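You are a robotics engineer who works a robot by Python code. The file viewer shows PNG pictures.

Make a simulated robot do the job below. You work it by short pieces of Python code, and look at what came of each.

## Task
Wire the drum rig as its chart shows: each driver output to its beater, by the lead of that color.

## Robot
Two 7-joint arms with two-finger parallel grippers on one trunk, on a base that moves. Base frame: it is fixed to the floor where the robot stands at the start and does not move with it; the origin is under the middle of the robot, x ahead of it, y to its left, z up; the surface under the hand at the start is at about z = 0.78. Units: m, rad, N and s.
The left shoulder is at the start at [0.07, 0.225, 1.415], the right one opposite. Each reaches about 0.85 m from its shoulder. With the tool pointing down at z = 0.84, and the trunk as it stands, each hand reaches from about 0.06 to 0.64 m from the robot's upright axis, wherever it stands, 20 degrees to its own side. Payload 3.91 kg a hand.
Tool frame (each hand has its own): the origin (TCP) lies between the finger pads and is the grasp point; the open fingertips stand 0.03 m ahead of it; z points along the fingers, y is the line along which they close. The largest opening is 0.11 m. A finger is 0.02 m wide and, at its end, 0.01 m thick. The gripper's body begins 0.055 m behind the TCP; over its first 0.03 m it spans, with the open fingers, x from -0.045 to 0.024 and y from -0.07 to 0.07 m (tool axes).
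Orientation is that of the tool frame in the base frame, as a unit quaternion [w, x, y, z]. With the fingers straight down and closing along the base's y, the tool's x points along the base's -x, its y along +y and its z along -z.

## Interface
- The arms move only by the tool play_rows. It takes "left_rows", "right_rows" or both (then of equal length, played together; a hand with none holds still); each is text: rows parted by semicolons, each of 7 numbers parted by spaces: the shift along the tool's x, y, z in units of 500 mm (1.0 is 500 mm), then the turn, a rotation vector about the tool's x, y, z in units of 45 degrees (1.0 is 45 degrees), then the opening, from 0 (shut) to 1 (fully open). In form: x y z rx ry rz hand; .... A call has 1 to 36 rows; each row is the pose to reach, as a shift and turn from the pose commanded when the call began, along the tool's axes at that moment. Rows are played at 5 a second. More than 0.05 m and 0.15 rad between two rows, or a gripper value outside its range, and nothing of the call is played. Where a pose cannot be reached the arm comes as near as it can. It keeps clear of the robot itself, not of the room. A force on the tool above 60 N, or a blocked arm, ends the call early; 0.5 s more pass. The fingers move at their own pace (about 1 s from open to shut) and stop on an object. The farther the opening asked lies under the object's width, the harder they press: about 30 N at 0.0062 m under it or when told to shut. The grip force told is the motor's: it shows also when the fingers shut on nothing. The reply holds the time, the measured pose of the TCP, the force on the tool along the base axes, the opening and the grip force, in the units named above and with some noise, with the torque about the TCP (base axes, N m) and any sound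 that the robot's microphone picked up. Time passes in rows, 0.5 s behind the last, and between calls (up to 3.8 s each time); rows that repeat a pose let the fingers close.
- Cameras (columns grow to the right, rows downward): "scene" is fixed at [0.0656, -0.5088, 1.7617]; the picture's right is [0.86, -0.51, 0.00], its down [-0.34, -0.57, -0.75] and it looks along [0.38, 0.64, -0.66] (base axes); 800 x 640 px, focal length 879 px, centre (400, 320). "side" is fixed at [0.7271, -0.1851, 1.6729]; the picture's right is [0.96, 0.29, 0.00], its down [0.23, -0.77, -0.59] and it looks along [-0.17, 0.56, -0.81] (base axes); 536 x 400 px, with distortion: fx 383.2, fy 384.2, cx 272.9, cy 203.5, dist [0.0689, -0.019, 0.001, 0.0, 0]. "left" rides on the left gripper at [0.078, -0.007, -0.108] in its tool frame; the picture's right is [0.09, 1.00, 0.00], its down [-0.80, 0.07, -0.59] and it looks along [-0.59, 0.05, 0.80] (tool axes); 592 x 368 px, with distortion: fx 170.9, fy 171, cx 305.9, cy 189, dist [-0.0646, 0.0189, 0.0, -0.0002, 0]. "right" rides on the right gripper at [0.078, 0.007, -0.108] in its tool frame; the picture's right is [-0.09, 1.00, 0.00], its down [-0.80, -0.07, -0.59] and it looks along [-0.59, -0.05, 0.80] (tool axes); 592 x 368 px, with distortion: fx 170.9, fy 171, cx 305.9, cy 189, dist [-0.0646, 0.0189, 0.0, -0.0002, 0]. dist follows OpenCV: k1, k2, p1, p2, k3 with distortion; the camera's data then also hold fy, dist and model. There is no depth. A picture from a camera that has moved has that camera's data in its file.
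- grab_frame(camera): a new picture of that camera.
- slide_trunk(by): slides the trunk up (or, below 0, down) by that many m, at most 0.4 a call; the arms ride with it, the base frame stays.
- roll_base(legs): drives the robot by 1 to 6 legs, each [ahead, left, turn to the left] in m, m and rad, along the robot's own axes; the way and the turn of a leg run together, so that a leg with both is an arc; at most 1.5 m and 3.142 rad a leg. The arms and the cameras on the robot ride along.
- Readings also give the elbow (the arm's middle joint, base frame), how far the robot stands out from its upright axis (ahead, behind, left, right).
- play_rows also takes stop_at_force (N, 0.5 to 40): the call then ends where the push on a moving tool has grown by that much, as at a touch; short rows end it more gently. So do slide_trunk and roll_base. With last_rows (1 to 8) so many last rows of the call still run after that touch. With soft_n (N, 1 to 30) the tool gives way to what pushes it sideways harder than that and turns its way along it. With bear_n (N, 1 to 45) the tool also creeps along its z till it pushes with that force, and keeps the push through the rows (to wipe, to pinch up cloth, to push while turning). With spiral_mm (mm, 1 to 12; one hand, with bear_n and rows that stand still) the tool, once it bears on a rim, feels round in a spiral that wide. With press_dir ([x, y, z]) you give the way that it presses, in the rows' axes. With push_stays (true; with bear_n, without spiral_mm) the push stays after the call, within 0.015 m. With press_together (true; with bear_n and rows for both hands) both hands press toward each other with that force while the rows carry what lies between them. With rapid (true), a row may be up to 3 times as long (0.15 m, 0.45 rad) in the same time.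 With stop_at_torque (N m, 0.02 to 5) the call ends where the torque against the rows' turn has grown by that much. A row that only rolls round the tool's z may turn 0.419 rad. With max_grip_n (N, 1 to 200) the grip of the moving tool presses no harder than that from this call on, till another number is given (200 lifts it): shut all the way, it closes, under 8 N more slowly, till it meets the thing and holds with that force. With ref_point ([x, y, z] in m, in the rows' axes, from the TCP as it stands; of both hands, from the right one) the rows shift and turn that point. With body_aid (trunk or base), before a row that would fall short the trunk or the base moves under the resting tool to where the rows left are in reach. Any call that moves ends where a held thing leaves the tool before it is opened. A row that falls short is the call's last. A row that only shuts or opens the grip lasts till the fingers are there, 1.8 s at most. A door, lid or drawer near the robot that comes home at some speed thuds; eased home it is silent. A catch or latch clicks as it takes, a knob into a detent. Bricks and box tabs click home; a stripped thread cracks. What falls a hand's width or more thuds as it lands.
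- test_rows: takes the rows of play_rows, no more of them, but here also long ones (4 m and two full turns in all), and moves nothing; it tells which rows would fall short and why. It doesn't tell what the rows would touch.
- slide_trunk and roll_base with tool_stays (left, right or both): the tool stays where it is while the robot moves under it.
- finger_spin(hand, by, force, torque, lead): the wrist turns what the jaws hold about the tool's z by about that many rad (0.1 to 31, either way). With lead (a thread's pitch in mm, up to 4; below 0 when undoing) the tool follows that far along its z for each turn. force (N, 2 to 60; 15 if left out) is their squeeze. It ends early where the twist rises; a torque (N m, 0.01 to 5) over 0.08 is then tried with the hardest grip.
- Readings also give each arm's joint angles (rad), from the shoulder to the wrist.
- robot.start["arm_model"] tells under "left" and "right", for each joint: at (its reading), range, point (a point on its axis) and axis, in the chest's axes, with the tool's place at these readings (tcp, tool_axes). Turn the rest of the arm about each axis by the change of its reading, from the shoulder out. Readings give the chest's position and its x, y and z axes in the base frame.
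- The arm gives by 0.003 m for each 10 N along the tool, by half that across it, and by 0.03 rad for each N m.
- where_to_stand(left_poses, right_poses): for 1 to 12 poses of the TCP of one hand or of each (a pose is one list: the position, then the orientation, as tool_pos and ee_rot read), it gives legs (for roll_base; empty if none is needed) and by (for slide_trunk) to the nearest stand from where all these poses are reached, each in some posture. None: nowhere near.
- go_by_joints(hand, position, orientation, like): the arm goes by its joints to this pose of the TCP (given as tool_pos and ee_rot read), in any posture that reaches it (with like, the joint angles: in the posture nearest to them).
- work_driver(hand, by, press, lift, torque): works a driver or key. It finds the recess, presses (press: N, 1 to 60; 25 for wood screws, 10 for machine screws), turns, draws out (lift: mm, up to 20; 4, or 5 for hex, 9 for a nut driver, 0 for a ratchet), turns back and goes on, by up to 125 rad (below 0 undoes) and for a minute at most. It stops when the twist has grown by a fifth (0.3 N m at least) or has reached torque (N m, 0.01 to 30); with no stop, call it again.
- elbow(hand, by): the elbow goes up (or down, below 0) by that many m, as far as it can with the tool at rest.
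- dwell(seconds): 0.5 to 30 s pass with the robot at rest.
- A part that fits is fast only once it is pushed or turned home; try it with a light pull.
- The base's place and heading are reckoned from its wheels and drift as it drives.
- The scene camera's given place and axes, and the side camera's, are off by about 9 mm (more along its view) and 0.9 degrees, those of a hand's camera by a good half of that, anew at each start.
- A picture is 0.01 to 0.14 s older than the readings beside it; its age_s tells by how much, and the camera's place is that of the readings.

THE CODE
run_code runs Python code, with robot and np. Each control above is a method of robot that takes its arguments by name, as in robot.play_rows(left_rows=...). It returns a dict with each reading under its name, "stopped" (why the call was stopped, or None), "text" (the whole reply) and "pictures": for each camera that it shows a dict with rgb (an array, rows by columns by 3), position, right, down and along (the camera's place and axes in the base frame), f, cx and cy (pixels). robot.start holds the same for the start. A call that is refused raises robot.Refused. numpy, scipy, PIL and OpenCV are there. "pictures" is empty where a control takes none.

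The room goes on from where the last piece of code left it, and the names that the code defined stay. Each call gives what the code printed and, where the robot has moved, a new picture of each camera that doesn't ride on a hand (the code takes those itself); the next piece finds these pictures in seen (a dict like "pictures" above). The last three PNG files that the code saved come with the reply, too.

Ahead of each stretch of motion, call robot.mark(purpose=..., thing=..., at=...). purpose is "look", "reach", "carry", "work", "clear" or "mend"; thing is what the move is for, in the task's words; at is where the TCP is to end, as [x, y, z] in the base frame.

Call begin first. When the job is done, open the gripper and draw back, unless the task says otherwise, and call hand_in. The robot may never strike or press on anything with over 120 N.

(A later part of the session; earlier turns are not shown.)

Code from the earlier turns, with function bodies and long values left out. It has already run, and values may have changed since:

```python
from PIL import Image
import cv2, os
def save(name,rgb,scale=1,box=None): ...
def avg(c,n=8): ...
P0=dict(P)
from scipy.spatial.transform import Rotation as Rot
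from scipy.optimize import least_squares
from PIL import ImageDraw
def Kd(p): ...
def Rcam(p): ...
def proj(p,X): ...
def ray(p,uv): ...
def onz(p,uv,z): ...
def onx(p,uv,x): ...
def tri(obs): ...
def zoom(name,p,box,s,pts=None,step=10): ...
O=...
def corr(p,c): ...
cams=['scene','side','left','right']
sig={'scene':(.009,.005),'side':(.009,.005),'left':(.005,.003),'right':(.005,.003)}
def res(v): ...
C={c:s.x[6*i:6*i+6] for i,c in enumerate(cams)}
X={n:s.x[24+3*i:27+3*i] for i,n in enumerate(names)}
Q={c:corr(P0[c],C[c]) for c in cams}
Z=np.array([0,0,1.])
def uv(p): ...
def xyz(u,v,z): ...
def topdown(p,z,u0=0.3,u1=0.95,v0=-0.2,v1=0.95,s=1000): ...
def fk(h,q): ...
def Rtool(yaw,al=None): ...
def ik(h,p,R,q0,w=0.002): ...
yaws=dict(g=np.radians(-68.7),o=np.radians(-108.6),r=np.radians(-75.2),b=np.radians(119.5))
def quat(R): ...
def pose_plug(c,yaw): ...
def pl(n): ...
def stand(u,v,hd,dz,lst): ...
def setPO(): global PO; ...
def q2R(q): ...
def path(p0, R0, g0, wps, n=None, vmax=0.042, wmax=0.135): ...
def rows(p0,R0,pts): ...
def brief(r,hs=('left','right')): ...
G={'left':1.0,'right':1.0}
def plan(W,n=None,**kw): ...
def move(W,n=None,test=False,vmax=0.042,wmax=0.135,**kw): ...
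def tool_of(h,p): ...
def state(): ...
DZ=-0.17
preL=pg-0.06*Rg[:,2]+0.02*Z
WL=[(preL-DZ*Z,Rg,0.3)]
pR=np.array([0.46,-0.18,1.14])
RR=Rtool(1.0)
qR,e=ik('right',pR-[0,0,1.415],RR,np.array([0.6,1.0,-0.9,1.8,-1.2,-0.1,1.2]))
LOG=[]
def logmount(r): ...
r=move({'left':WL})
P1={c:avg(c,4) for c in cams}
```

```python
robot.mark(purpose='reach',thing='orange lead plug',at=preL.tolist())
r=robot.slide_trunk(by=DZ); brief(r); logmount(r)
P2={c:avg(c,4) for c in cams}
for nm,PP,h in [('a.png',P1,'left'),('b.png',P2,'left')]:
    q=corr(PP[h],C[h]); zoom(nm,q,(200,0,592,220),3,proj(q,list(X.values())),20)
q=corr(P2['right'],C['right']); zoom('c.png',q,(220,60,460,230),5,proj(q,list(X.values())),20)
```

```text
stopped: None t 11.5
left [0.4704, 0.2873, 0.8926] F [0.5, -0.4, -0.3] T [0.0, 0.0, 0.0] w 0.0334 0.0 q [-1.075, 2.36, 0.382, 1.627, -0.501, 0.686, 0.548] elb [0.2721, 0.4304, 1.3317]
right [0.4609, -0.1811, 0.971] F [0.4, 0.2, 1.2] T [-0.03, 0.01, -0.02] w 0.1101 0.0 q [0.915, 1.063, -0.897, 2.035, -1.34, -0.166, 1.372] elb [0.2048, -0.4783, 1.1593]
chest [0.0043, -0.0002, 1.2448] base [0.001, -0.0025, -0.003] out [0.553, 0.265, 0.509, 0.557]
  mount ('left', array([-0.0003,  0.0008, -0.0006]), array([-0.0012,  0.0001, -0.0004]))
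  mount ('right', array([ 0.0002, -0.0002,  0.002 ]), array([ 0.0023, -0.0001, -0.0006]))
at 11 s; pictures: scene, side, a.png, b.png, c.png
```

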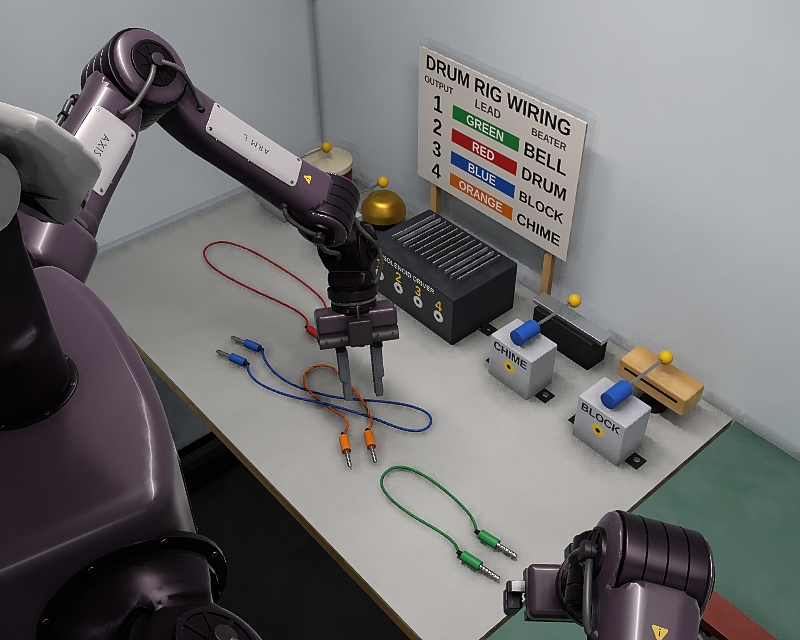

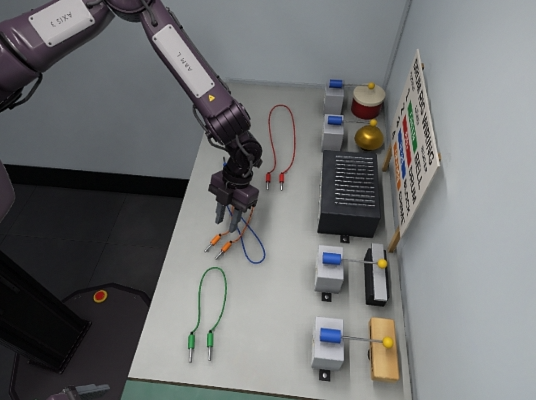

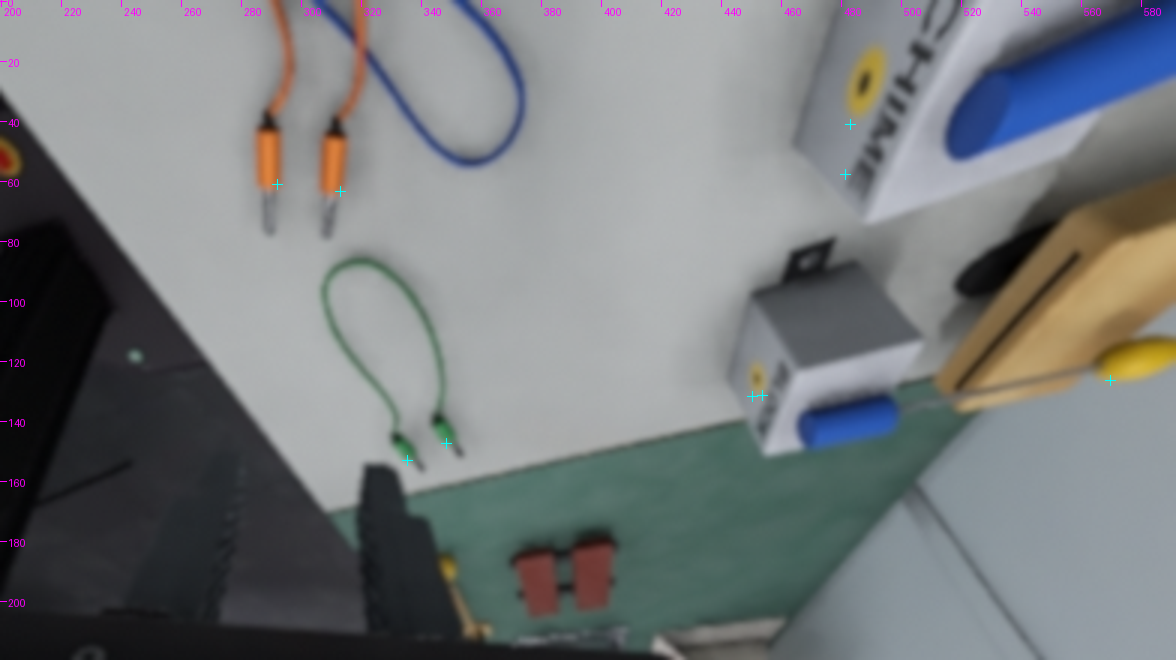

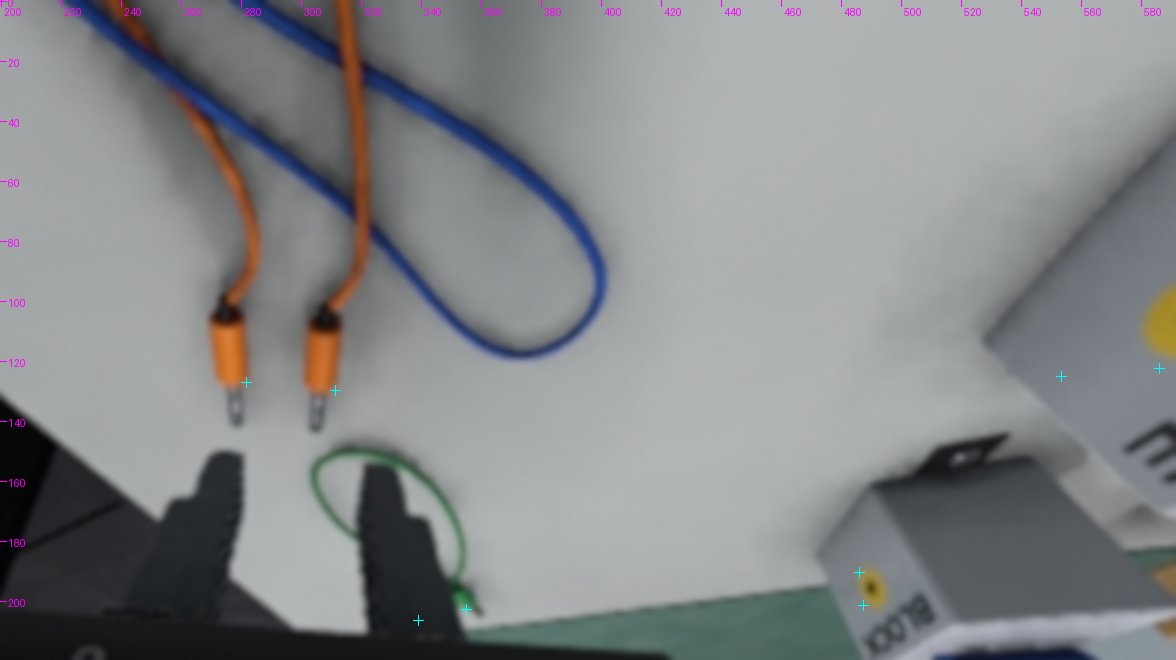

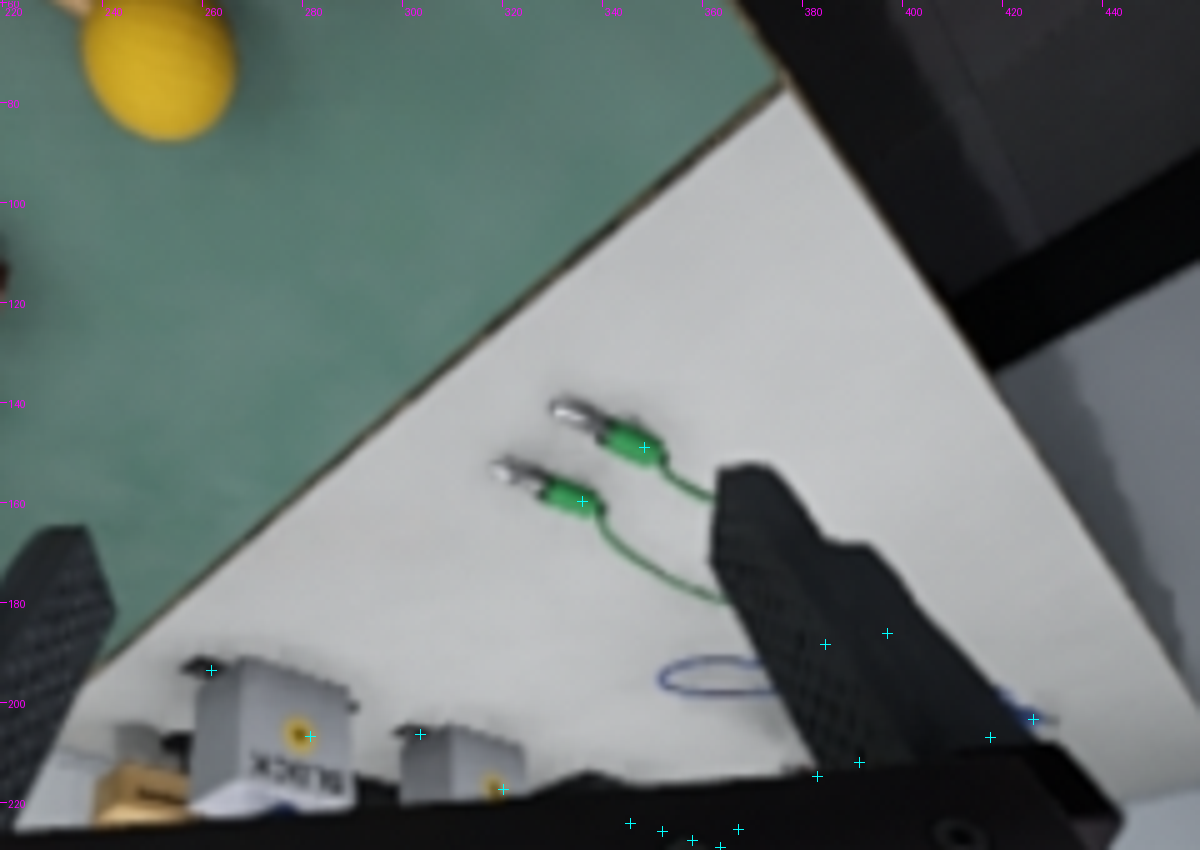

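```python
from scipy import ndimage as ndi
def score(rgb,kind):
    f=rgb.astype(float); R,Gc,B=f[...,0],f[...,1],f[...,2]; s=R+Gc+B+30
    if kind=='g': return (Gc-np.maximum(R,B))/s
    if kind=='o': return (R-B)/s
    if kind=='r': return (R-np.maximum(Gc,B))/s
    if kind=='b': return (B-R)/s
    if kind=='y': return (np.minimum(R,Gc)-B)/s
    if kind=='w': return s/800
def lin(rgb,kind):
    f=rgb.astype(float); R,Gc,B=f[...,0],f[...,1],f[...,2]
    return {'g':Gc-(R+B)/2,'o':R-B,'r':R-(Gc+B)/2,'b':B-R,'y':(R+Gc)/2-B,'w':(R+Gc+B)/3}[kind]
def blob(p,uv0,kind,rad=14,S=6,fr=0.45,openr=0,ret=False):
    x0,y0=int(round(uv0[0]))-rad,int(round(uv0[1]))-rad
    pad=cv2.copyMakeBorder(p['rgb'],rad+5,rad+5,rad+5,rad+5,cv2.BORDER_REPLICATE)
    c=pad[y0+rad+5:y0+3*rad+6,x0+rad+5:x0+3*rad+6]
    sc=lin(c,kind)
    sc=cv2.resize(sc,None,fx=S,fy=S,interpolation=cv2.INTER_CUBIC)
    yy,xx=np.mgrid[:sc.shape[0],:sc.shape[1]]; cx=(uv0[0]-x0+.5)*S-.5; cy=(uv0[1]-y0+.5)*S-.5
    d=np.hypot(xx-cx,yy-cy)
    bg=np.percentile(sc,30); pk=np.percentile(sc[d<max(3,rad/3)*S],95)
    m=sc>bg+fr*(pk-bg)
    m=ndi.binary_fill_holes(m)
    if openr: m=cv2.morphologyEx(m.astype(np.uint8),cv2.MORPH_OPEN,cv2.getStructuringElement(cv2.MORPH_ELLIPSE,(int(openr*S)*2+1,)*2))>0
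    lab,n=ndi.label(m)
    if n==0: return None
    k=lab.ravel()[np.where(m.ravel(),d.ravel(),1e9).argmin()]
    mm=lab==k; o=np.array([(xx[mm].mean()+.5)/S-.5+x0,(yy[mm].mean()+.5)/S-.5+y0])
    if ret: return o,np.c_[(xx[mm]+.5)/S-.5+x0,(yy[mm]+.5)/S-.5+y0]
    return o
def kind(n):
    if n in('drum','bell','chime','block') or n in('bdrum','bbell','bchime','bblock'): return 'y'
    if n in('o1','o2','o3','o4'): return 'w'
    if n[0]=='s': return None
    return n[0]
VIEWS=[]
def addview(cam,p,pts,stand_id=0,rad=12,show=True):
    ob={}
    for n,g in pts.items():
        k=kind(n)
        ob[n]=np.array(g,float) if k is None else blob(p,g,k,rad,openr=1.2 if k in 'gorb' else 0)
        if show: print(cam,n,np.round(g,1),None if ob[n] is None else (ob[n]-g).round(2))
    VIEWS.append(dict(cam=cam,p=p,ob={n:o for n,o in ob.items() if o is not None},st=stand_id))
for c in cams: addview(c,P0[c],O[c],rad=16 if c in('scene','right') else 10)
addview('scene',P2['scene'],dict(oA=(344.5,442),oB=(370,438),o3=(418,301),o4=(438,316)),rad=14)
addview('left',P1['left'],dict(oA=(289,52),oB=(311,54),gA=(334,149),gB=(347,144),chime=(488,27),block=(452,125),bblock=(579,119),sblock=(469,86)),rad=18)
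addview('left',P2['left'],dict(oA=(275.5,117),oB=(306.5,119),block=(489.5,195),sblock=(520.5,151.3)),rad=18)
addview('right',P1['right'],dict(gA=(335,100.5),gB=(325.5,112),block=(280.5,163),chime=(315.5,179)),rad=10)
addview('right',P2['right'],dict(gA=(345.5,148),gB=(333.5,159),block=(279.5,206)),rad=12)
```

```text
scene drum [268.8 195.2] [ 0.31 -0.05]
scene bell [323.2 234.2] [ 0.04 -0.28]
scene o1 [379.2 274. ] [-0.07 -0.05]
scene o2 [398.  287.5] [-0.09 -0.11]
scene bdrum [325.8 146.2] [0.42 0.11]
scene bbell [382.5 181. ] [0.07 0.13]
scene rA [313.8 332. ] [-0.78 -1.09]
scene rB [331.5 320.5] [-0.83 -1.06]
scene bA [237.  358.8] [-0.33 -0.19]
scene bB [251.5 344.5] [-0.43 -0.1 ]
scene sbell [354.5 258.8] [0. 0.]
scene chime [508.2 366. ] [0.15 0.22]
scene block [597.2 429.8] [ 0.06 -0.01]
scene bchime [573.8 300. ] [ 0.34 -0.38]
scene bblock [665.2 356.8] [-0.03 -0.24]
scene schime [544.8 394.2] [0. 0.]
scene sblock [636.2 459.2] [0. 0.]
scene gA [470.8 560. ] [-0.39 -0.67]
scene gB [488.5 538.2] [-0.56 -0.25]
side bdrum [370.8  85.2] [-0.07  0.16]
side bbell [373.2 121.8] [-0.52  0.98]
side bchime [381.8 263.2] [ 0.02 -0.16]
side bblock [387.2 341.8] [ 0.29 -0.25]
side schime [326.2 296.5] [0. 0.]
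side sblock [324.2 374.8] [0. 0.]
side rA [267.7 177.1] [ 0.   -0.19]
side rB [281.1 177.5] [ 0.07 -0.4 ]
side bA [225.3 166.5] [ 0.02 -0.32]
side bB [237.9 164.3] [-0.01 -0.18]
side oA [214.9 239.3] [ 0.2  -0.18]
side oB [225.9 246.5] [ 0.02 -0.3 ]
side gA [190.7 340.9] [0.12 0.11]
side gB [209.5 338.9] [0.02 0.24]
left gA [135.2 129.8] [0.08 0.17]
left gB [146.5 142.2] [-0.21  0.29]
left oA [218.5 119.2] [0.11 0.09]
left oB [216.8 131.2] [0.22 0.09]
left bA [308.5 101.5] [-0.37  0.41]
left bB [314.  115.5] [0.21 0.26]
left rA [303.  149.5] [0.03 0.11]
left rB [305.5 161.2] [-0.05  0.11]
left o1 [310.8 196. ] [-0.04  0.77]
left o2 [296.2 196.8] [-0.06  0.59]
left o3 [281.8 197.8] [0.12 0.53]
left o4 [267.8 198.5] [-0.29  1.4 ]
left bell [357.8 192.5] [0.21 0.18]
left drum [409.8 188.5] [0.12 0.42]
left chime [224.5 201.8] [-0.06  0.53]
left sbell [339.8 192.6] [0. 0.]
right gA [299.7 130. ] [ 0.05 -0.04]
right gB [308.8 146.3] [-0.2   0.21]
right oA [431.2  94. ] [0.14 0.69]
right oB [420.  113.5] [0.47 0.59]
right rA [535.1 120.3] [ 1.55 -0.04]
right rB [526.5 138.3] [ 1.6  -0.32]
right o1 [522.9 185.5] [0.46 0.63]
right o2 [499.9 190.1] [0.27 0.17]
right o3 [478.7 194.3] [0.4  0.35]
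right o4 [458.9 198.7] [-0.05  0.26]
right sbell [546.3 176.7] [0. 0.]
scene oA [344.5 442. ] [-0.31 -0.3 ]
scene oB [370 438] [-0.98 -0.47]
scene o3 [418 301] [-0.54  0.31]
scene o4 [438 316] [-0.2  -0.17]
left oA [289  52] [0.05 0.49]
left oB [311  54] [-0.45  0.29]
left gA [334 149] [0.45 0.33]
left gB [347 144] [ 0.77 -0.39]
left chime [488  27] [ 0.37 -0.24]
left block [452 125] [0.15 0.76]
left bblock [579 119] [ 1.81 -0.12]
left sblock [469  86] [0. 0.]
left oA [275.5 117. ] [0.63 0.19]
left oB [306.5 119. ] [0.33 0.63]
left block [489.5 195. ] [0.94 0.67]
left sblock [520.5 151.3] [0. 0.]
right gA [335.  100.5] [0.01 0.41]
right gB [325.5 112. ] [0.08 0.52]
right block [280.5 163. ] [-0.3  -0.03]
right chime [315.5 179. ] [-0.57  0.07]
right gA [345.5 148. ] [1.01 0.94]
right gB [333.5 159. ] [0.55 0.53]
right block [279.5 206. ] [-0.11  0.6 ]
at 11 s; pictures: none, as the robot has not moved
```

```python
NST=1
ST={0:np.zeros(3)}
def stand_tf(p,s):
    # camera pose in the true (start) frame, from the reckoned one
    if not np.any(s): return p
    Rz=Rot.from_euler('z',s[2]).as_matrix(); q=dict(p); c=np.array([0.6,0.4,0])
    q['position']=Rz@(p['position']-c)+c+[s[0],s[1],0]
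    for k in('right','down','along'): q[k]=Rz@p[k]
    return q
EXTRA=[]
def BA(sp=0.0004,sr=0.0006,verbose=True):
    global X,C,Q,ST
    nms=sorted({n for v in VIEWS for n in v['ob']}); sts=sorted({v['st'] for v in VIEWS}-{0})
    hv=[i for i,v in enumerate(VIEWS) if v['cam'] in('left','right')]
    n0=24; n1=n0+3*len(nms); n2=n1+6*len(hv)
    def unpack(v):
        C_={c:v[6*i:6*i+6] for i,c in enumerate(cams)}; X_={n:v[n0+3*i:n0+3*i+3] for i,n in enumerate(nms)}
        D={k:v[n1+6*i:n1+6*i+6] for i,k in enumerate(hv)}; S_={k:v[n2+3*i:n2+3*i+3] for i,k in enumerate(sts)}; S_[0]=np.zeros(3)
        return C_,X_,D,S_
    def res(v,rep=False):
        C_,X_,D,S_=unpack(v); r=[]
        for i,w in enumerate(VIEWS):
            p=w['p']
            if i in D: p=stand_tf(p,S_[w['st']])
            q=corr(p,C_[w['cam']]+D.get(i,0)); ns=list(w['ob'])
            e=proj(q,[X_[n] for n in ns])-np.array([w['ob'][n] for n in ns])
            sg=np.array([0.3 if kind(n) in('y','w') else 0.7 for n in ns])[:,None]
            r+=list((e/sg).ravel())
            if i in D: r+=list(D[i][:3]/sr)+list(D[i][3:]/sp)
            if rep: print(i,w['cam'],'rms %.2f'%np.sqrt((e**2).mean()),{n:x.round(1).tolist() for n,x in zip(ns,e) if np.abs(x).max()>0.9},D.get(i,''))
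        for c in cams: r+=list(C_[c][:3]/sig[c][0])+list(C_[c][3:]/sig[c][1])
        for k in sts: r+=list(S_[k]/[0.02,0.02,0.02])
        for grp in([n for n in nms if n[0] in'gorb' and n[1] in 'AB'],['drum','bell','chime','block'],['o1','o2','o3','o4'],['sbell','schime','sblock'],['bdrum','bbell','bchime','bblock']):
            zs=np.array([X_[n][2] for n in grp]); r+=list((zs-zs.mean())/0.0004)
        for f in EXTRA: r+=list(f(C_,X_))
        return np.array(r)
    v0=np.r_[np.concatenate([C[c] for c in cams]),np.concatenate([X[n] for n in nms]),np.zeros(6*len(hv)),np.concatenate([ST.get(k,np.zeros(3)) for k in sts]+[[]])]
    s=least_squares(res,v0,x_scale=0.005,loss='soft_l1',f_scale=2.0,max_nfev=25)
    C,X_,D,ST=unpack(s.x); X.update(X_)
    Q={c:corr(P0[c],C[c]) for c in ('scene','side')}
    sd=np.sqrt(np.diag(np.linalg.inv(s.jac.T@s.jac)))
    if verbose:
        print('cost',s.cost,len(s.fun)-len(s.x)); res(s.x,True)
        for i,c in enumerate(cams): print(c,C[c],sd[6*i:6*i+6])
        for i,n in enumerate(nms): print(n,X[n],uv(X[n]),sd[n0+3*i:n0+3*i+3])
        print(ST)
BA()
def tips(h,p,w):
    t,R=tool_of(h,p); q=corr(p,C[h])
    return q,proj(q,[t+R@np.array([x,y,0.03]) for x in(-.01,.01) for y in(-w/2-.01,-w/2,w/2,w/2+.01)])
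q,pp=tips('left',P0['left'],0.11); zoom('a.png',q,(190,130,400,215),6,pp)
q,pp=tips('left',P2['left'],0.0334); zoom('b.png',q,(230,90,370,215),8,np.vstack([pp,proj(q,[X['oA'],X['oB']])]))
q,pp=tips('right',P0['right'],0.11); zoom('c.png',q,(190,130,410,225),6,pp)
```

```text
cost 228.51919288618254 120
0 scene rms 0.51 {'schime': [-0.6, 2.7]} 
1 side rms 3.93 {'schime': [11.8, -0.4], 'sblock': [16.8, -3.0]} 
2 left rms 2.05 {'sbell': [11.5, -0.1]} [ 0.0003  0.0001 -0.0003 -0.     -0.0002  0.    ]
3 right rms 1.16 {'sbell': [-5.0, -1.9]} [-0.0001 -0.0001  0.0001  0.0001  0.0001 -0.    ]
4 scene rms 0.18 {} 
5 left rms 3.56 {'sblock': [2.1, 14.1]} [-0.0001 -0.0003  0.0001 -0.0001  0.0001  0.0001]
6 left rms 3.55 {'sblock': [-9.7, 2.4]} [-0.0002  0.      0.0002  0.0002  0.0002 -0.0001]
7 right rms 0.18 {} [-0.      0.0002  0.      0.0002  0.      0.    ]
8 right rms 0.48 {'gA': [-0.9, -0.1]} [ 0.0001 -0.0001 -0.     -0.0001 -0.0001  0.0001]
scene [ 0.0138 -0.0009  0.0002 -0.0025 -0.0031 -0.0042] [0.0024 0.0025 0.0026 0.0033 0.0033 0.003 ]
side [-0.0041  0.0049  0.0013 -0.0001 -0.0018 -0.0013] [0.0028 0.0035 0.003  0.0035 0.0031 0.0028]
left [-0.0019 -0.0092  0.0014  0.0076  0.0051  0.0038] [0.0025 0.0029 0.0022 0.0013 0.002  0.0014]
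right [-0.0013  0.0056  0.0111  0.0074 -0.0003  0.0029] [0.0032 0.0026 0.0025 0.0016 0.0019 0.0018]
bA [0.3662 0.5202 0.7907] [0.4556 0.4439 0.7907] [0.0014 0.0014 0.002 ]
bB [0.3998 0.5397 0.7907] [0.4923 0.4569 0.7907] [0.0015 0.0015 0.002 ]
bbell [0.7652 0.7377 0.8814] [0.8879 0.5844 0.8814] [0.0019 0.0024 0.0023]
bblock [0.8825 0.1057 0.8813] [ 0.8868 -0.0585  0.8813] [0.0014 0.0017 0.0023]
bchime [0.8509 0.2772 0.8813] [0.8873 0.1159 0.8813] [0.0014 0.0018 0.0023]
bdrum [0.7336 0.9097 0.8814] [0.8884 0.7592 0.8814] [0.0022 0.0028 0.0024]
bell [0.6233 0.7122 0.8268] [0.7437 0.5854 0.8268] [0.0016 0.0016 0.0022]
block [0.7395 0.0782 0.8268] [ 0.7413 -0.0592  0.8268] [0.0012 0.0014 0.0021]
chime [0.7083 0.2503 0.8268] [0.7422 0.1158 0.8268] [0.001  0.0013 0.0022]
drum [0.5918 0.8842 0.8268] [0.7444 0.7602 0.8268] [0.0019 0.002  0.0022]
gA [0.4776 0.0124 0.7908] [ 0.4717 -0.0757  0.7908] [0.001  0.0011 0.002 ]
gB [0.5161 0.0277 0.7907] [ 0.5124 -0.0677  0.7907] [0.001  0.0012 0.002 ]
o1 [0.6528 0.5552 0.8266] [0.7437 0.4257 0.8266] [0.0015 0.0014 0.0022]
o2 [0.6614 0.5056 0.8264] [0.7432 0.3753 0.8264] [0.0014 0.0013 0.0022]
o3 [0.6705 0.4565 0.8264] [0.743  0.3254 0.8264] [0.0014 0.0013 0.0022]
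o4 [0.6797 0.4072 0.8266] [0.743  0.2752 0.8266] [0.0013 0.0013 0.0022]
oA [0.4316 0.2725 0.7908] [0.4743 0.1884 0.7908] [0.0009 0.0009 0.002 ]
oB [0.4665 0.2609 0.7909] [0.5065 0.1706 0.7909] [0.0009 0.0009 0.002 ]
rA [0.5021 0.5171 0.7907] [0.5886 0.4159 0.7907] [0.0014 0.0015 0.002 ]
rB [0.5411 0.5279 0.7907] [0.629  0.4194 0.7907] [0.0014 0.0015 0.002 ]
sbell [0.6923 0.7252 0.7356] [0.8139 0.5854 0.7356] [0.0028 0.0045 0.0038]
sblock [0.8182 0.061  0.735 ] [ 0.8154 -0.0905  0.735 ] [0.0025 0.0023 0.0037]
schime [0.7783 0.2353 0.7355] [0.8083 0.0881 0.7355] [0.0033 0.0033 0.0038]
{0: array([0., 0., 0.])}
at 11 s; pictures: a.png, b.png, c.png
```

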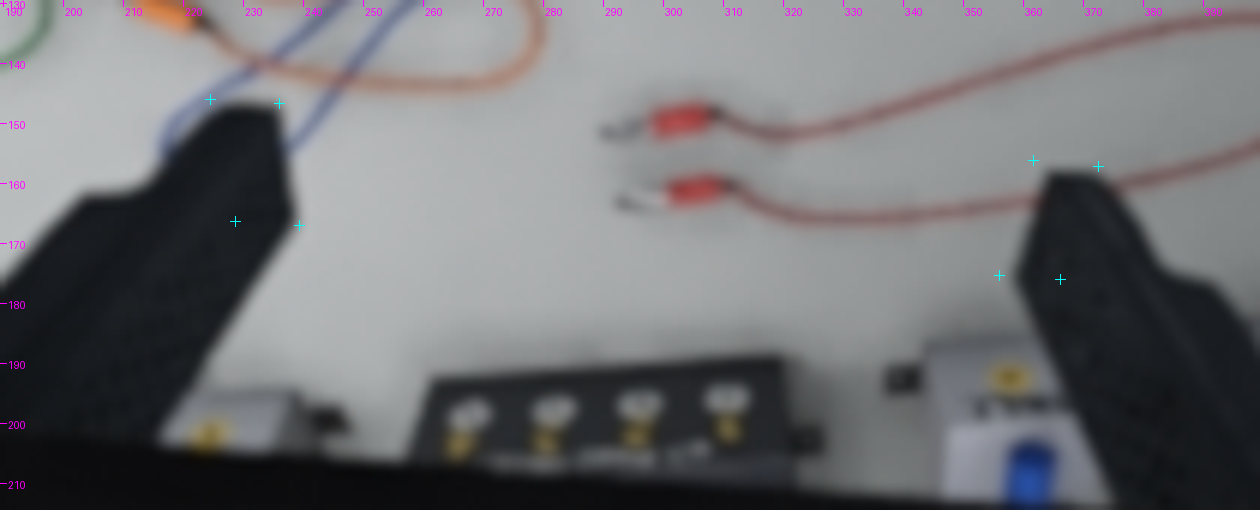

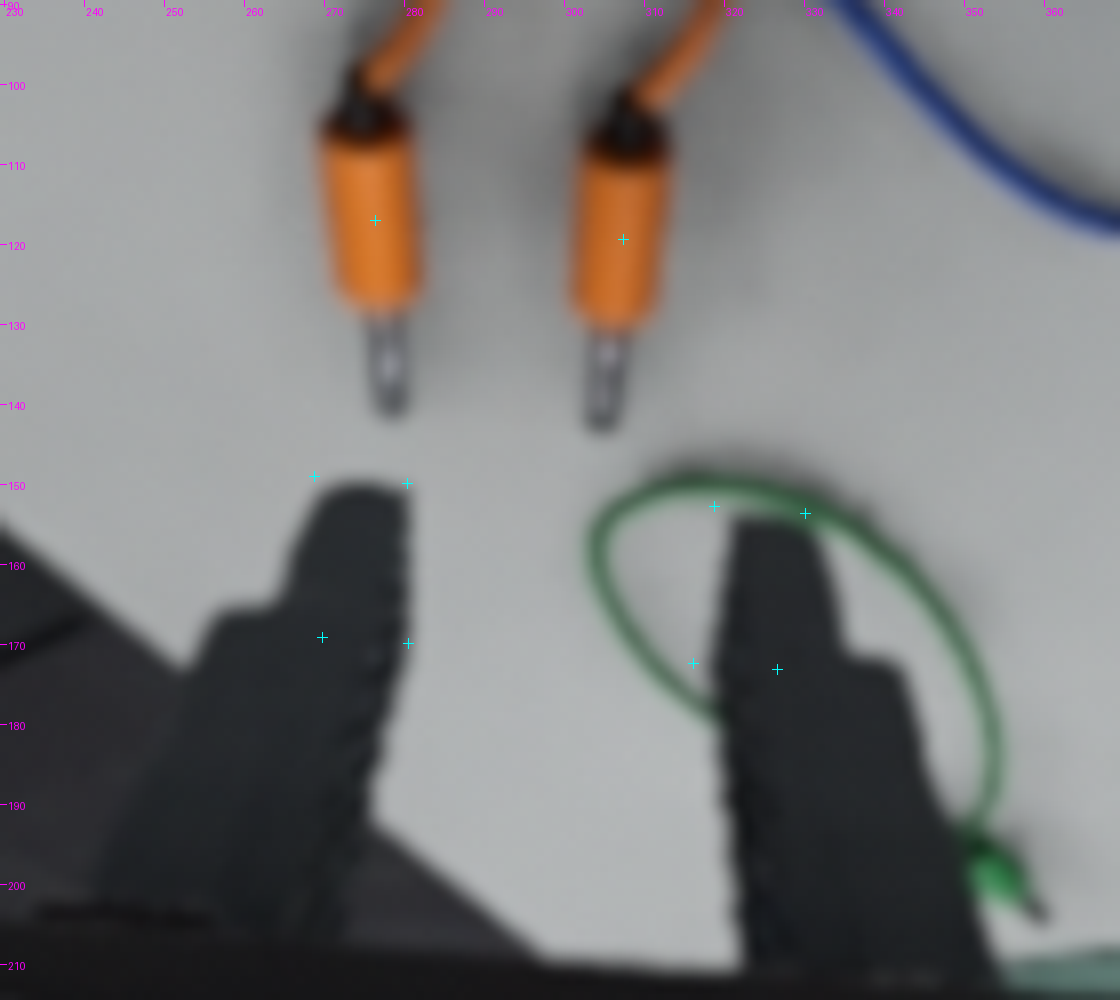

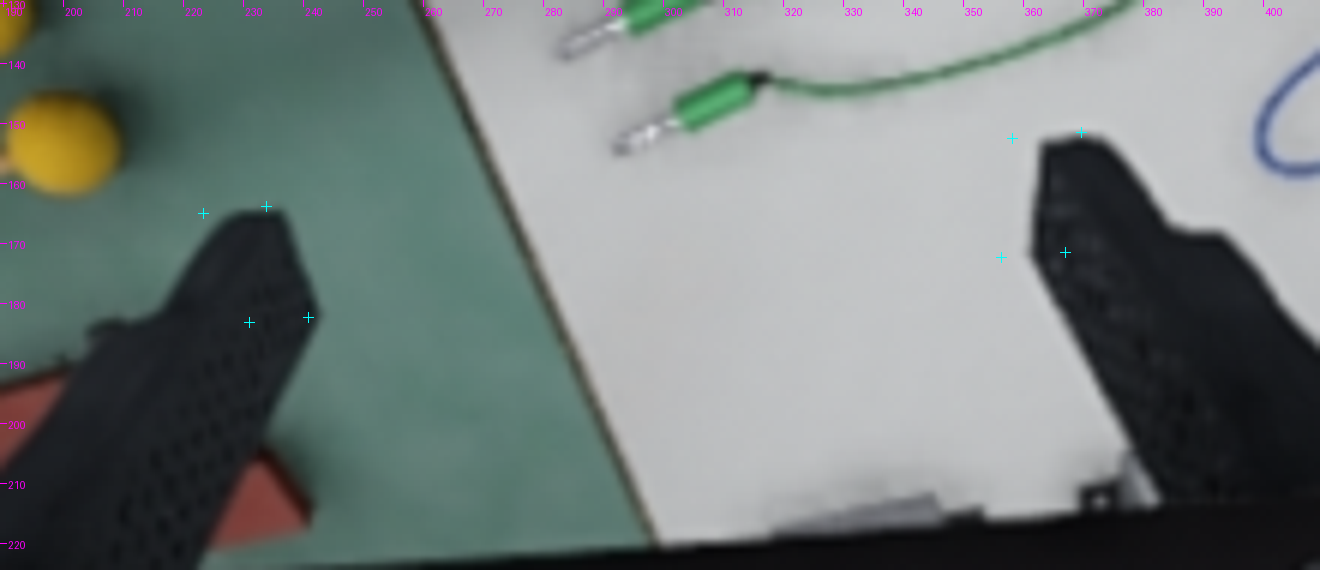

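```python
for i in(5,6): VIEWS[i]['ob']['sblockL']=VIEWS[i]['ob'].pop('sblock')
X['sblockL']=xyz(0.772,-0.006,0.785)
for n in('sbell','schime','sblock'): X[n]=tri([(corr(v['p'],C[v['cam']]),v['ob'][n]) for v in VIEWS if n in v['ob']])
sig={'scene':(.009,.006),'side':(.009,.006),'left':(.006,.004),'right':(.006,.004)}
FO=[('left',P0['left'],0.11,[(236.2,147.0),(363.8,158.0),(238.7,166.3),(358.6,175.3)]),('left',P2['left'],0.0334,[(280.6,150.3),(321.0,154.0),(280.6,169.5),(318.5,172.5)]),('right',P0['right'],0.11,[(236.6,164.3),(363.0,152.7),(242.8,181.7),(361.3,172)])]
def fing(C_,X_):
    r=[]
    for h,p,w,ob in FO:
        t,R=tool_of(h,p); q=corr(p,C_[h]); a=w/2+0.0008
        e=proj(q,[t+R@np.array([x,y,0.0297]) for x in(.0097,-.0097) for y in(-a,a)])-np.array(ob)
        r+=list((e/[0.5,0.8]).ravel())
    return r
EXTRA=[fing]
BA(); print(np.array(fing(C,X)).round(1))
```

```text
cost 30.408071185632217 141
0 scene rms 0.20 {} 
1 side rms 0.17 {} 
2 left rms 0.26 {} [ 0.0003 -0.     -0.0001 -0.     -0.0002 -0.0001]
3 right rms 0.29 {} [-0.     -0.0001  0.0001  0.0001 -0.      0.0001]
4 scene rms 0.18 {} 
5 left rms 0.18 {} [-0.0003 -0.0003  0.0001 -0.      0.0003  0.0002]
6 left rms 0.20 {} [ 0.      0.0004  0.0001  0.0004 -0.0001 -0.0003]
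7 right rms 0.13 {} [-0.0001  0.0003  0.      0.0002  0.0001  0.    ]
8 right rms 0.30 {} [ 0.0002  0.     -0.      0.     -0.0002  0.    ]
scene [ 0.0116 -0.0017 -0.0009 -0.0021 -0.0051 -0.0083] [0.0025 0.0024 0.0024 0.0033 0.0035 0.0026]
side [-0.006   0.0015  0.0017  0.0026 -0.0033 -0.0043] [0.0028 0.0037 0.0029 0.0038 0.0031 0.0022]
left [ 0.0014 -0.0061 -0.0014  0.0062  0.0054  0.0043] [0.0021 0.002  0.002  0.0004 0.0004 0.0005]
right [0.0024 0.0113 0.0108 0.0033 0.0003 0.0038] [0.0023 0.0019 0.002  0.0004 0.0006 0.0006]
bA [0.3646 0.5199 0.7894] [0.454  0.4439 0.7894] [0.0012 0.0014 0.001 ]
bB [0.3983 0.5395 0.7894] [0.4907 0.457  0.7894] [0.0012 0.0014 0.001 ]
bbell [0.7647 0.7393 0.8794] [0.8876 0.586  0.8794] [0.0015 0.002  0.0013]
bblock [0.884  0.1059 0.8793] [ 0.8884 -0.0585  0.8793] [0.0011 0.0013 0.0011]
bchime [0.8517 0.2779 0.8794] [0.8883 0.1165 0.8794] [0.0012 0.0014 0.0012]
bdrum [0.7326 0.9114 0.8794] [0.8877 0.7611 0.8794] [0.0018 0.0024 0.0013]
bell [0.6222 0.7131 0.8249] [0.7427 0.5865 0.8249] [0.0013 0.0013 0.0011]
block [0.7405 0.0782 0.8248] [ 0.7422 -0.0593  0.8248] [0.0008 0.0011 0.001 ]
chime [0.7086 0.2508 0.8248] [0.7426 0.1162 0.8248] [0.0007 0.0009 0.001 ]
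drum [0.5902 0.8853 0.8249] [0.743  0.7616 0.8249] [0.0016 0.0016 0.0011]
gA [0.4776 0.0113 0.7894] [ 0.4716 -0.0768  0.7894] [0.0008 0.0009 0.0009]
gB [0.5162 0.0266 0.7894] [ 0.5123 -0.0688  0.7894] [0.0008 0.0009 0.0009]
o1 [0.6516 0.5556 0.8257] [0.7427 0.4262 0.8257] [0.0011 0.0012 0.0012]
o2 [0.6604 0.5058 0.8255] [0.7422 0.3757 0.8255] [0.001  0.0011 0.0012]
o3 [0.6696 0.4566 0.8255] [0.7422 0.3256 0.8255] [0.001  0.0011 0.0012]
o4 [0.679  0.4072 0.8256] [0.7423 0.2753 0.8256] [0.001  0.0011 0.0012]
oA [0.4305 0.2721 0.7895] [0.4732 0.1883 0.7895] [0.0007 0.0007 0.0009]
oB [0.4656 0.2606 0.7895] [0.5056 0.1705 0.7895] [0.0006 0.0007 0.0009]
rA [0.5005 0.5176 0.7895] [0.5872 0.4167 0.7895] [0.0011 0.0013 0.001 ]
rB [0.5397 0.5285 0.7895] [0.6277 0.4202 0.7895] [0.0012 0.0014 0.001 ]
sbell [0.6605 0.6642 0.7837] [0.7714 0.5314 0.7837] [0.0019 0.0026 0.002 ]
sblock [0.7811 0.0309 0.7838] [ 0.7734 -0.1133  0.7838] [0.0016 0.0016 0.002 ]
sblockL [0.7589 0.1385 0.7831] [ 0.7714 -0.0034  0.7831] [0.0035 0.0036 0.0032]
schime [0.7485 0.2035 0.7837] [0.7732 0.0623 0.7837] [0.0015 0.0017 0.002 ]
{0: array([0., 0., 0.])}
[-0.2  0.1  0.  -1.   1.1  0.7 -0.9  0.5  0.  -0.  -0.1 -0.6  0.1  0.4 -0.7  0.1 -0.8 -0.1  0.4  0.  -0.   0.6 -0.5  0.1]
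at 11 s; pictures: none, as the robot has not moved
```

```python
def rays_grid(q,box,S):
    xs=box[0]+(np.arange((box[2]-box[0])*S)+.5)/S-.5; ys=box[1]+(np.arange((box[3]-box[1])*S)+.5)/S-.5
    g=np.stack(np.meshgrid(xs,ys),-1).reshape(-1,1,2); K,d=Kd(q)
    n=cv2.undistortPointsIter(g,K,d,None,None,(3,30,1e-9))[:,0]
    v=np.c_[n,np.ones(len(n))]@Rcam(q).T
    return (v/np.linalg.norm(v,axis=1)[:,None]).reshape(len(ys),len(xs),3)
def outline(c,d,dims):
    hl,r,tip,rp=dims; e1=np.cross(d,Z); e1/=np.linalg.norm(e1); e2=np.cross(e1,d); a=np.linspace(0,2*np.pi,40)
    cir=np.cos(a)[:,None]*e1+np.sin(a)[:,None]*e2
    sph=np.vstack([c+(tip-rp+rp*np.sin(b))*d+rp*np.cos(b)*cir for b in np.linspace(0,np.pi/2,6)])
    return c-hl*d+r*cir,c+hl*d+r*cir,np.vstack([c+hl*d+rp*cir,sph])
def draw_plug(im,q,box,s,c,d,dims,col=(0,255,255)):
    D=ImageDraw.Draw(im); a,b,p=outline(c,d,dims)
    tf=lambda P_:((proj(q,P_)-box[:2]+.5)*s).astype(np.float32)
    for P_ in(np.vstack([a,b]),p,a):
        h=cv2.convexHull(tf(P_))[:,0]; D.line([tuple(x) for x in h]+[tuple(h[0])],fill=col)
def show_plugs(name,views,items,dims,s=12,half=26):
    ims=[]
    for q in views:
        m=proj(q,items[0][0]+0.012*items[0][1])[0]; hh=half
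        box=(int(m[0])-hh,int(m[1])-hh,int(m[0])+hh,int(m[1])+hh)
        im=zoom(None,q,box,s)
        for c,d in items: draw_plug(im,q,np.array(box),s,c,d,dims)
        ims.append(np.array(im))
    Image.fromarray(np.hstack(ims)).save(name)
qL=corr(P2['left'],C['left']); qS=corr(P2['scene'],C['scene']); qD=corr(P0['side'],C['side']); qR=corr(P0['right'],C['right'])
dims=[0.014,0.007,0.0425,0.003]
dv=lambda a,e=0:np.array([np.cos(a)*np.cos(e),np.sin(a)*np.cos(e),np.sin(e)])
it=[(X['oB']-0.002*Z,dv(yaws['o'])),(X['oA']-0.002*Z,dv(yaws['o']))]
show_plugs('a.png',[qL,qS],it,dims); show_plugs('b.png',[qD,qR],it,dims)
show_plugs('c.png',[qS,qR],[(X['gA']-0.002*Z,dv(yaws['g'])),(X['gB']-0.002*Z,dv(yaws['g']))],dims)
```

```text
at 11 s; pictures: a.png, b.png, c.png
```

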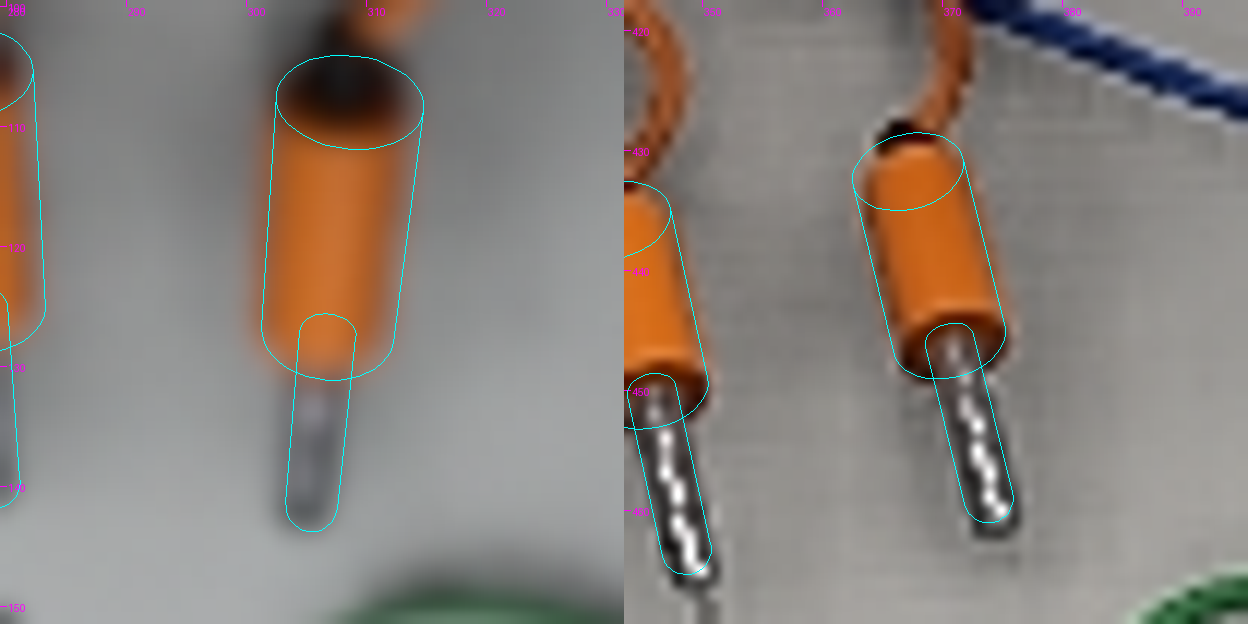

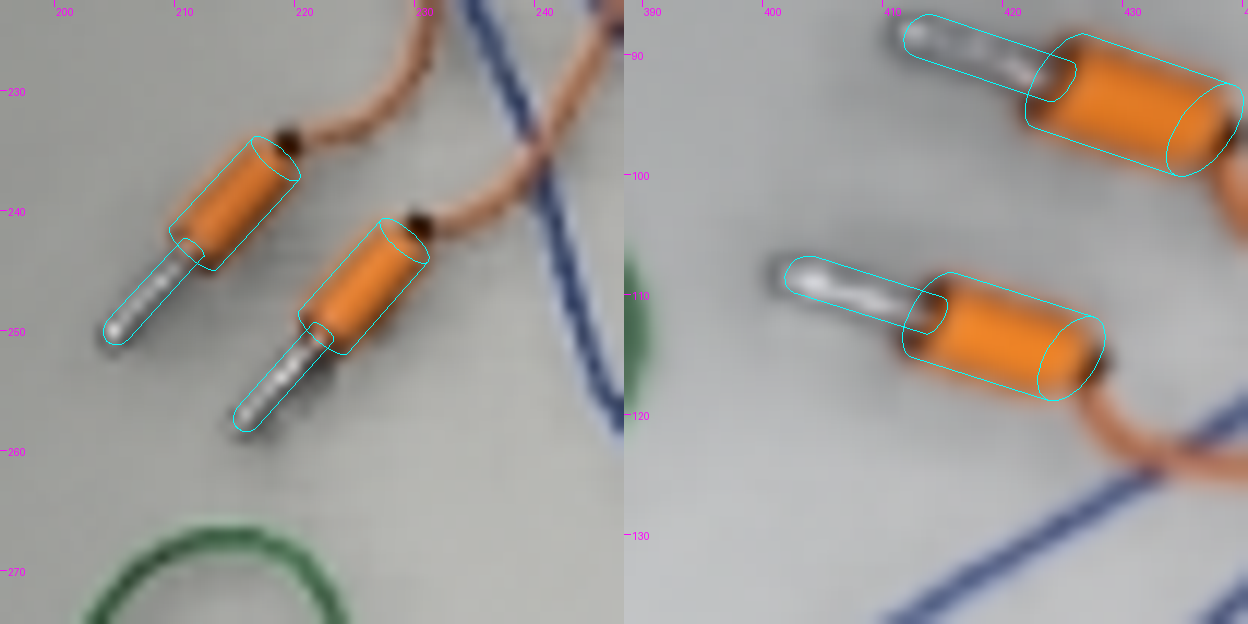

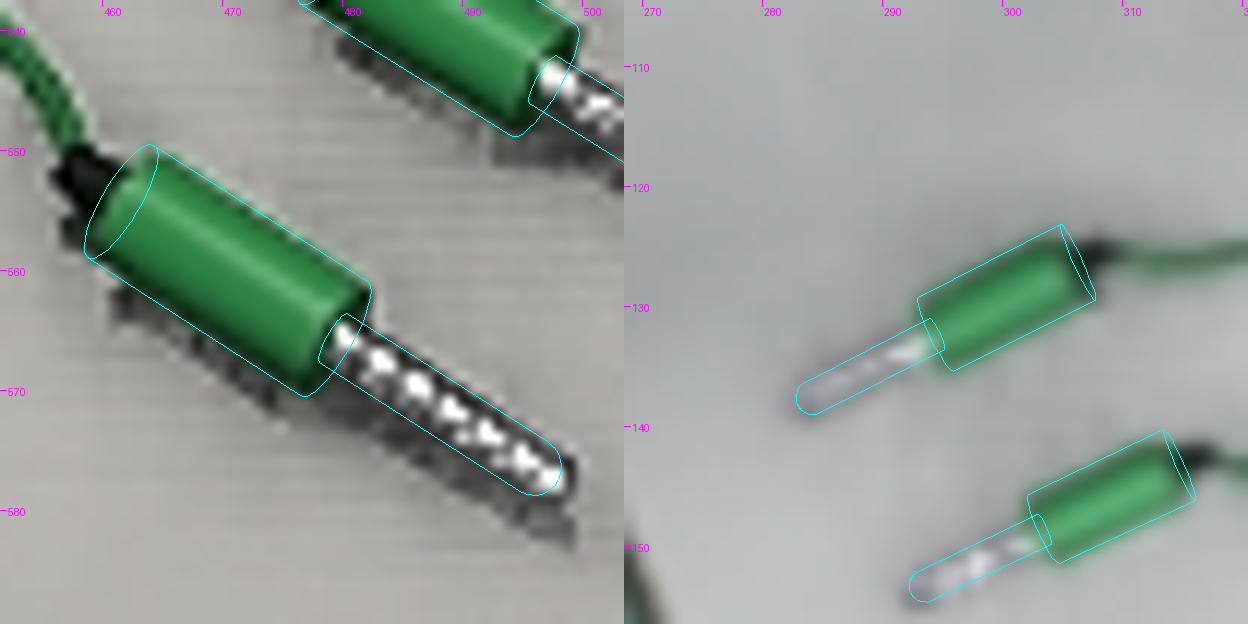

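```python
ZT=0.7807
def grasp_pose(c,yaw,clear=0.0005,fwd=0.0127):
    R=Rtool(yaw); p=c-fwd*dv(yaw); p[2]=ZT+clear+0.0314; return p,R
cB=X['oB'].copy()
pg,Rg=grasp_pose(cB,yaws['o'])
robot.mark(purpose='reach',thing='orange lead plug',at=pg.tolist())
r=move({'left':[(pg+0.02*Z-0.005*dv(yaws['o']),Rg,0.245),(pg+0.005*Z,Rg,0.245)]},vmax=0.025); logmount(r)
S=state(); print(S['left'][0]-pg,Rot.from_matrix(S['left'][1]@Rg.T).as_rotvec())
P3={c:avg(c,4) for c in cams}
q=corr(P3['left'],C['left']); cc=cB.copy(); cc[2]=0.7878
show_plugs('a.png',[q,corr(P3['scene'],C['scene'])],[(cc,dv(yaws['o']))],dims,s=8,half=40)
```

```text
stopped: None t 13.2
left [0.4709, 0.2793, 0.8468] F [-0.3, -0.1, 0.1] T [-0.03, 0.01, 0.01] w 0.0271 0.0 q [-1.152, 2.552, 0.161, 1.581, -0.077, 0.665, 0.777] elb [0.3079, 0.3888, 1.3274]
chest [0.0047, -0.0004, 1.2443] base [0.001, -0.0025, -0.003] out [0.55, 0.265, 0.459, 0.558]
>> left hand out of reach, approached as far as the arm can: row 4 (row 4: joint 1, 2 at its end (1 is at the shoulder); short by 0.01 m and 0.0 rad)
>> left joints allow a turn about the tool's z of: [3.665, -2.094]
  mount ('left', array([-0.0007, -0.0009,  0.0002]), array([-0.0017, -0.0024,  0.0027]))
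  mount ('right', array([0.0002, 0.0029, 0.0004]), array([-0.002 ,  0.0006, -0.0002]))
[0.0024 0.007  0.0341] [ 0.0021 -0.0056  0.0037]
at 13 s; pictures: scene, side, a.png
```

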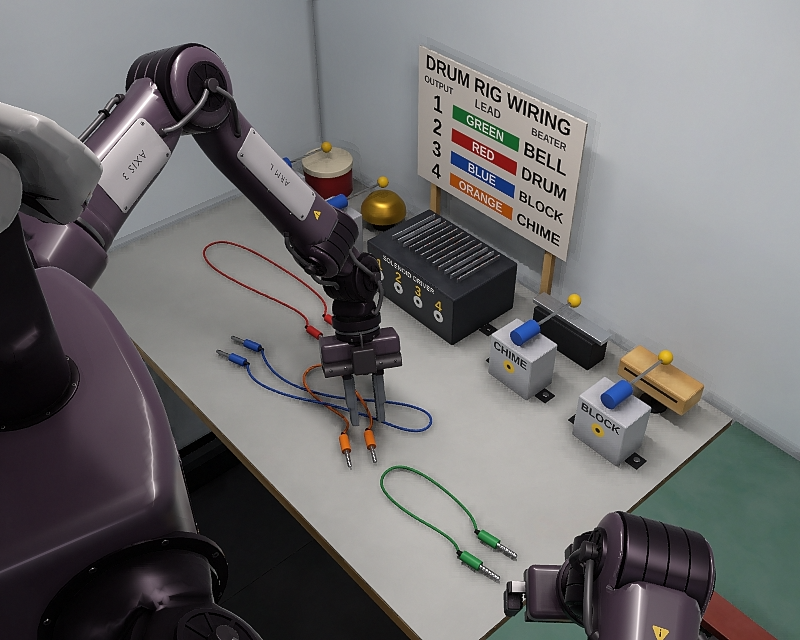

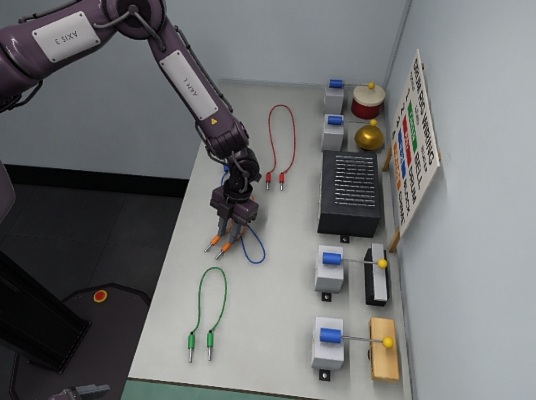

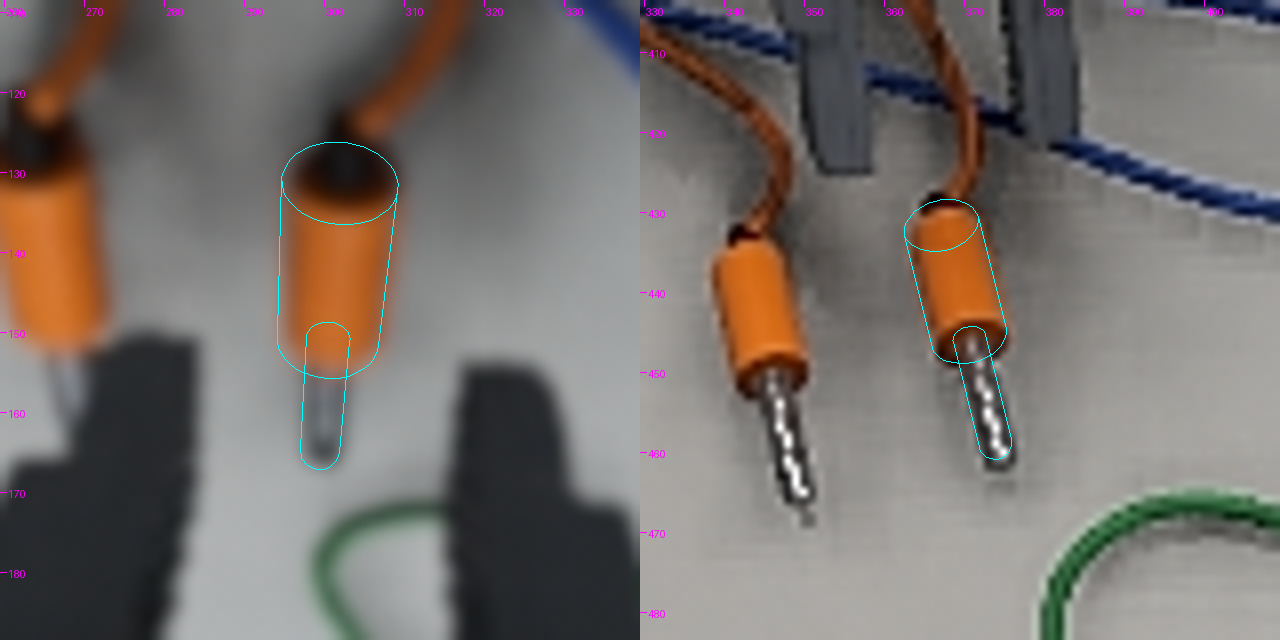

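```python
robot.mark(purpose='mend',thing='left elbow, to reach the orange lead plug',at=state()['left'][0].tolist())
r=robot.elbow(hand='left',by=-0.18); brief(r,['left']); G['left']=0.245
S=state(); print(S['left'][0]-pg,Rot.from_matrix(S['left'][1]@Rg.T).as_rotvec())
move({'left':[(pg+0.018*Z-0.002*dv(yaws['o']),Rg,0.245),(pg-0.003*Z,Rg,0.245)]},vmax=0.02,test=True)
```

```text
stopped: None t 14.2
left [0.4708, 0.2792, 0.847] F [-0.3, 0.3, 0.2] T [0.01, -0.02, 0.01] w 0.0271 0.0 q [-1.15, 2.552, 0.161, 1.581, -0.079, 0.665, 0.777] elb [0.3079, 0.3888, 1.3274]
chest [0.0048, -0.0003, 1.2443] base [0.001, -0.0025, -0.003] out [0.55, 0.265, 0.459, 0.558]
>> left hand out of reach, approached as far as the arm can: row 1
[0.0023 0.007  0.0342] [ 0.002  -0.0053  0.0036]
4 left hand would fall short: row 1, 2, 3, 4 (row 1: joint 1, 2 at its end (1 is at the shoulder); short by 0.007 m and 0.0 rad; another posture of the arm reaches the last pose; with body_aid the robot looks for a place from which the rows are in reach)
at 14 s; pictures: scene, side
```

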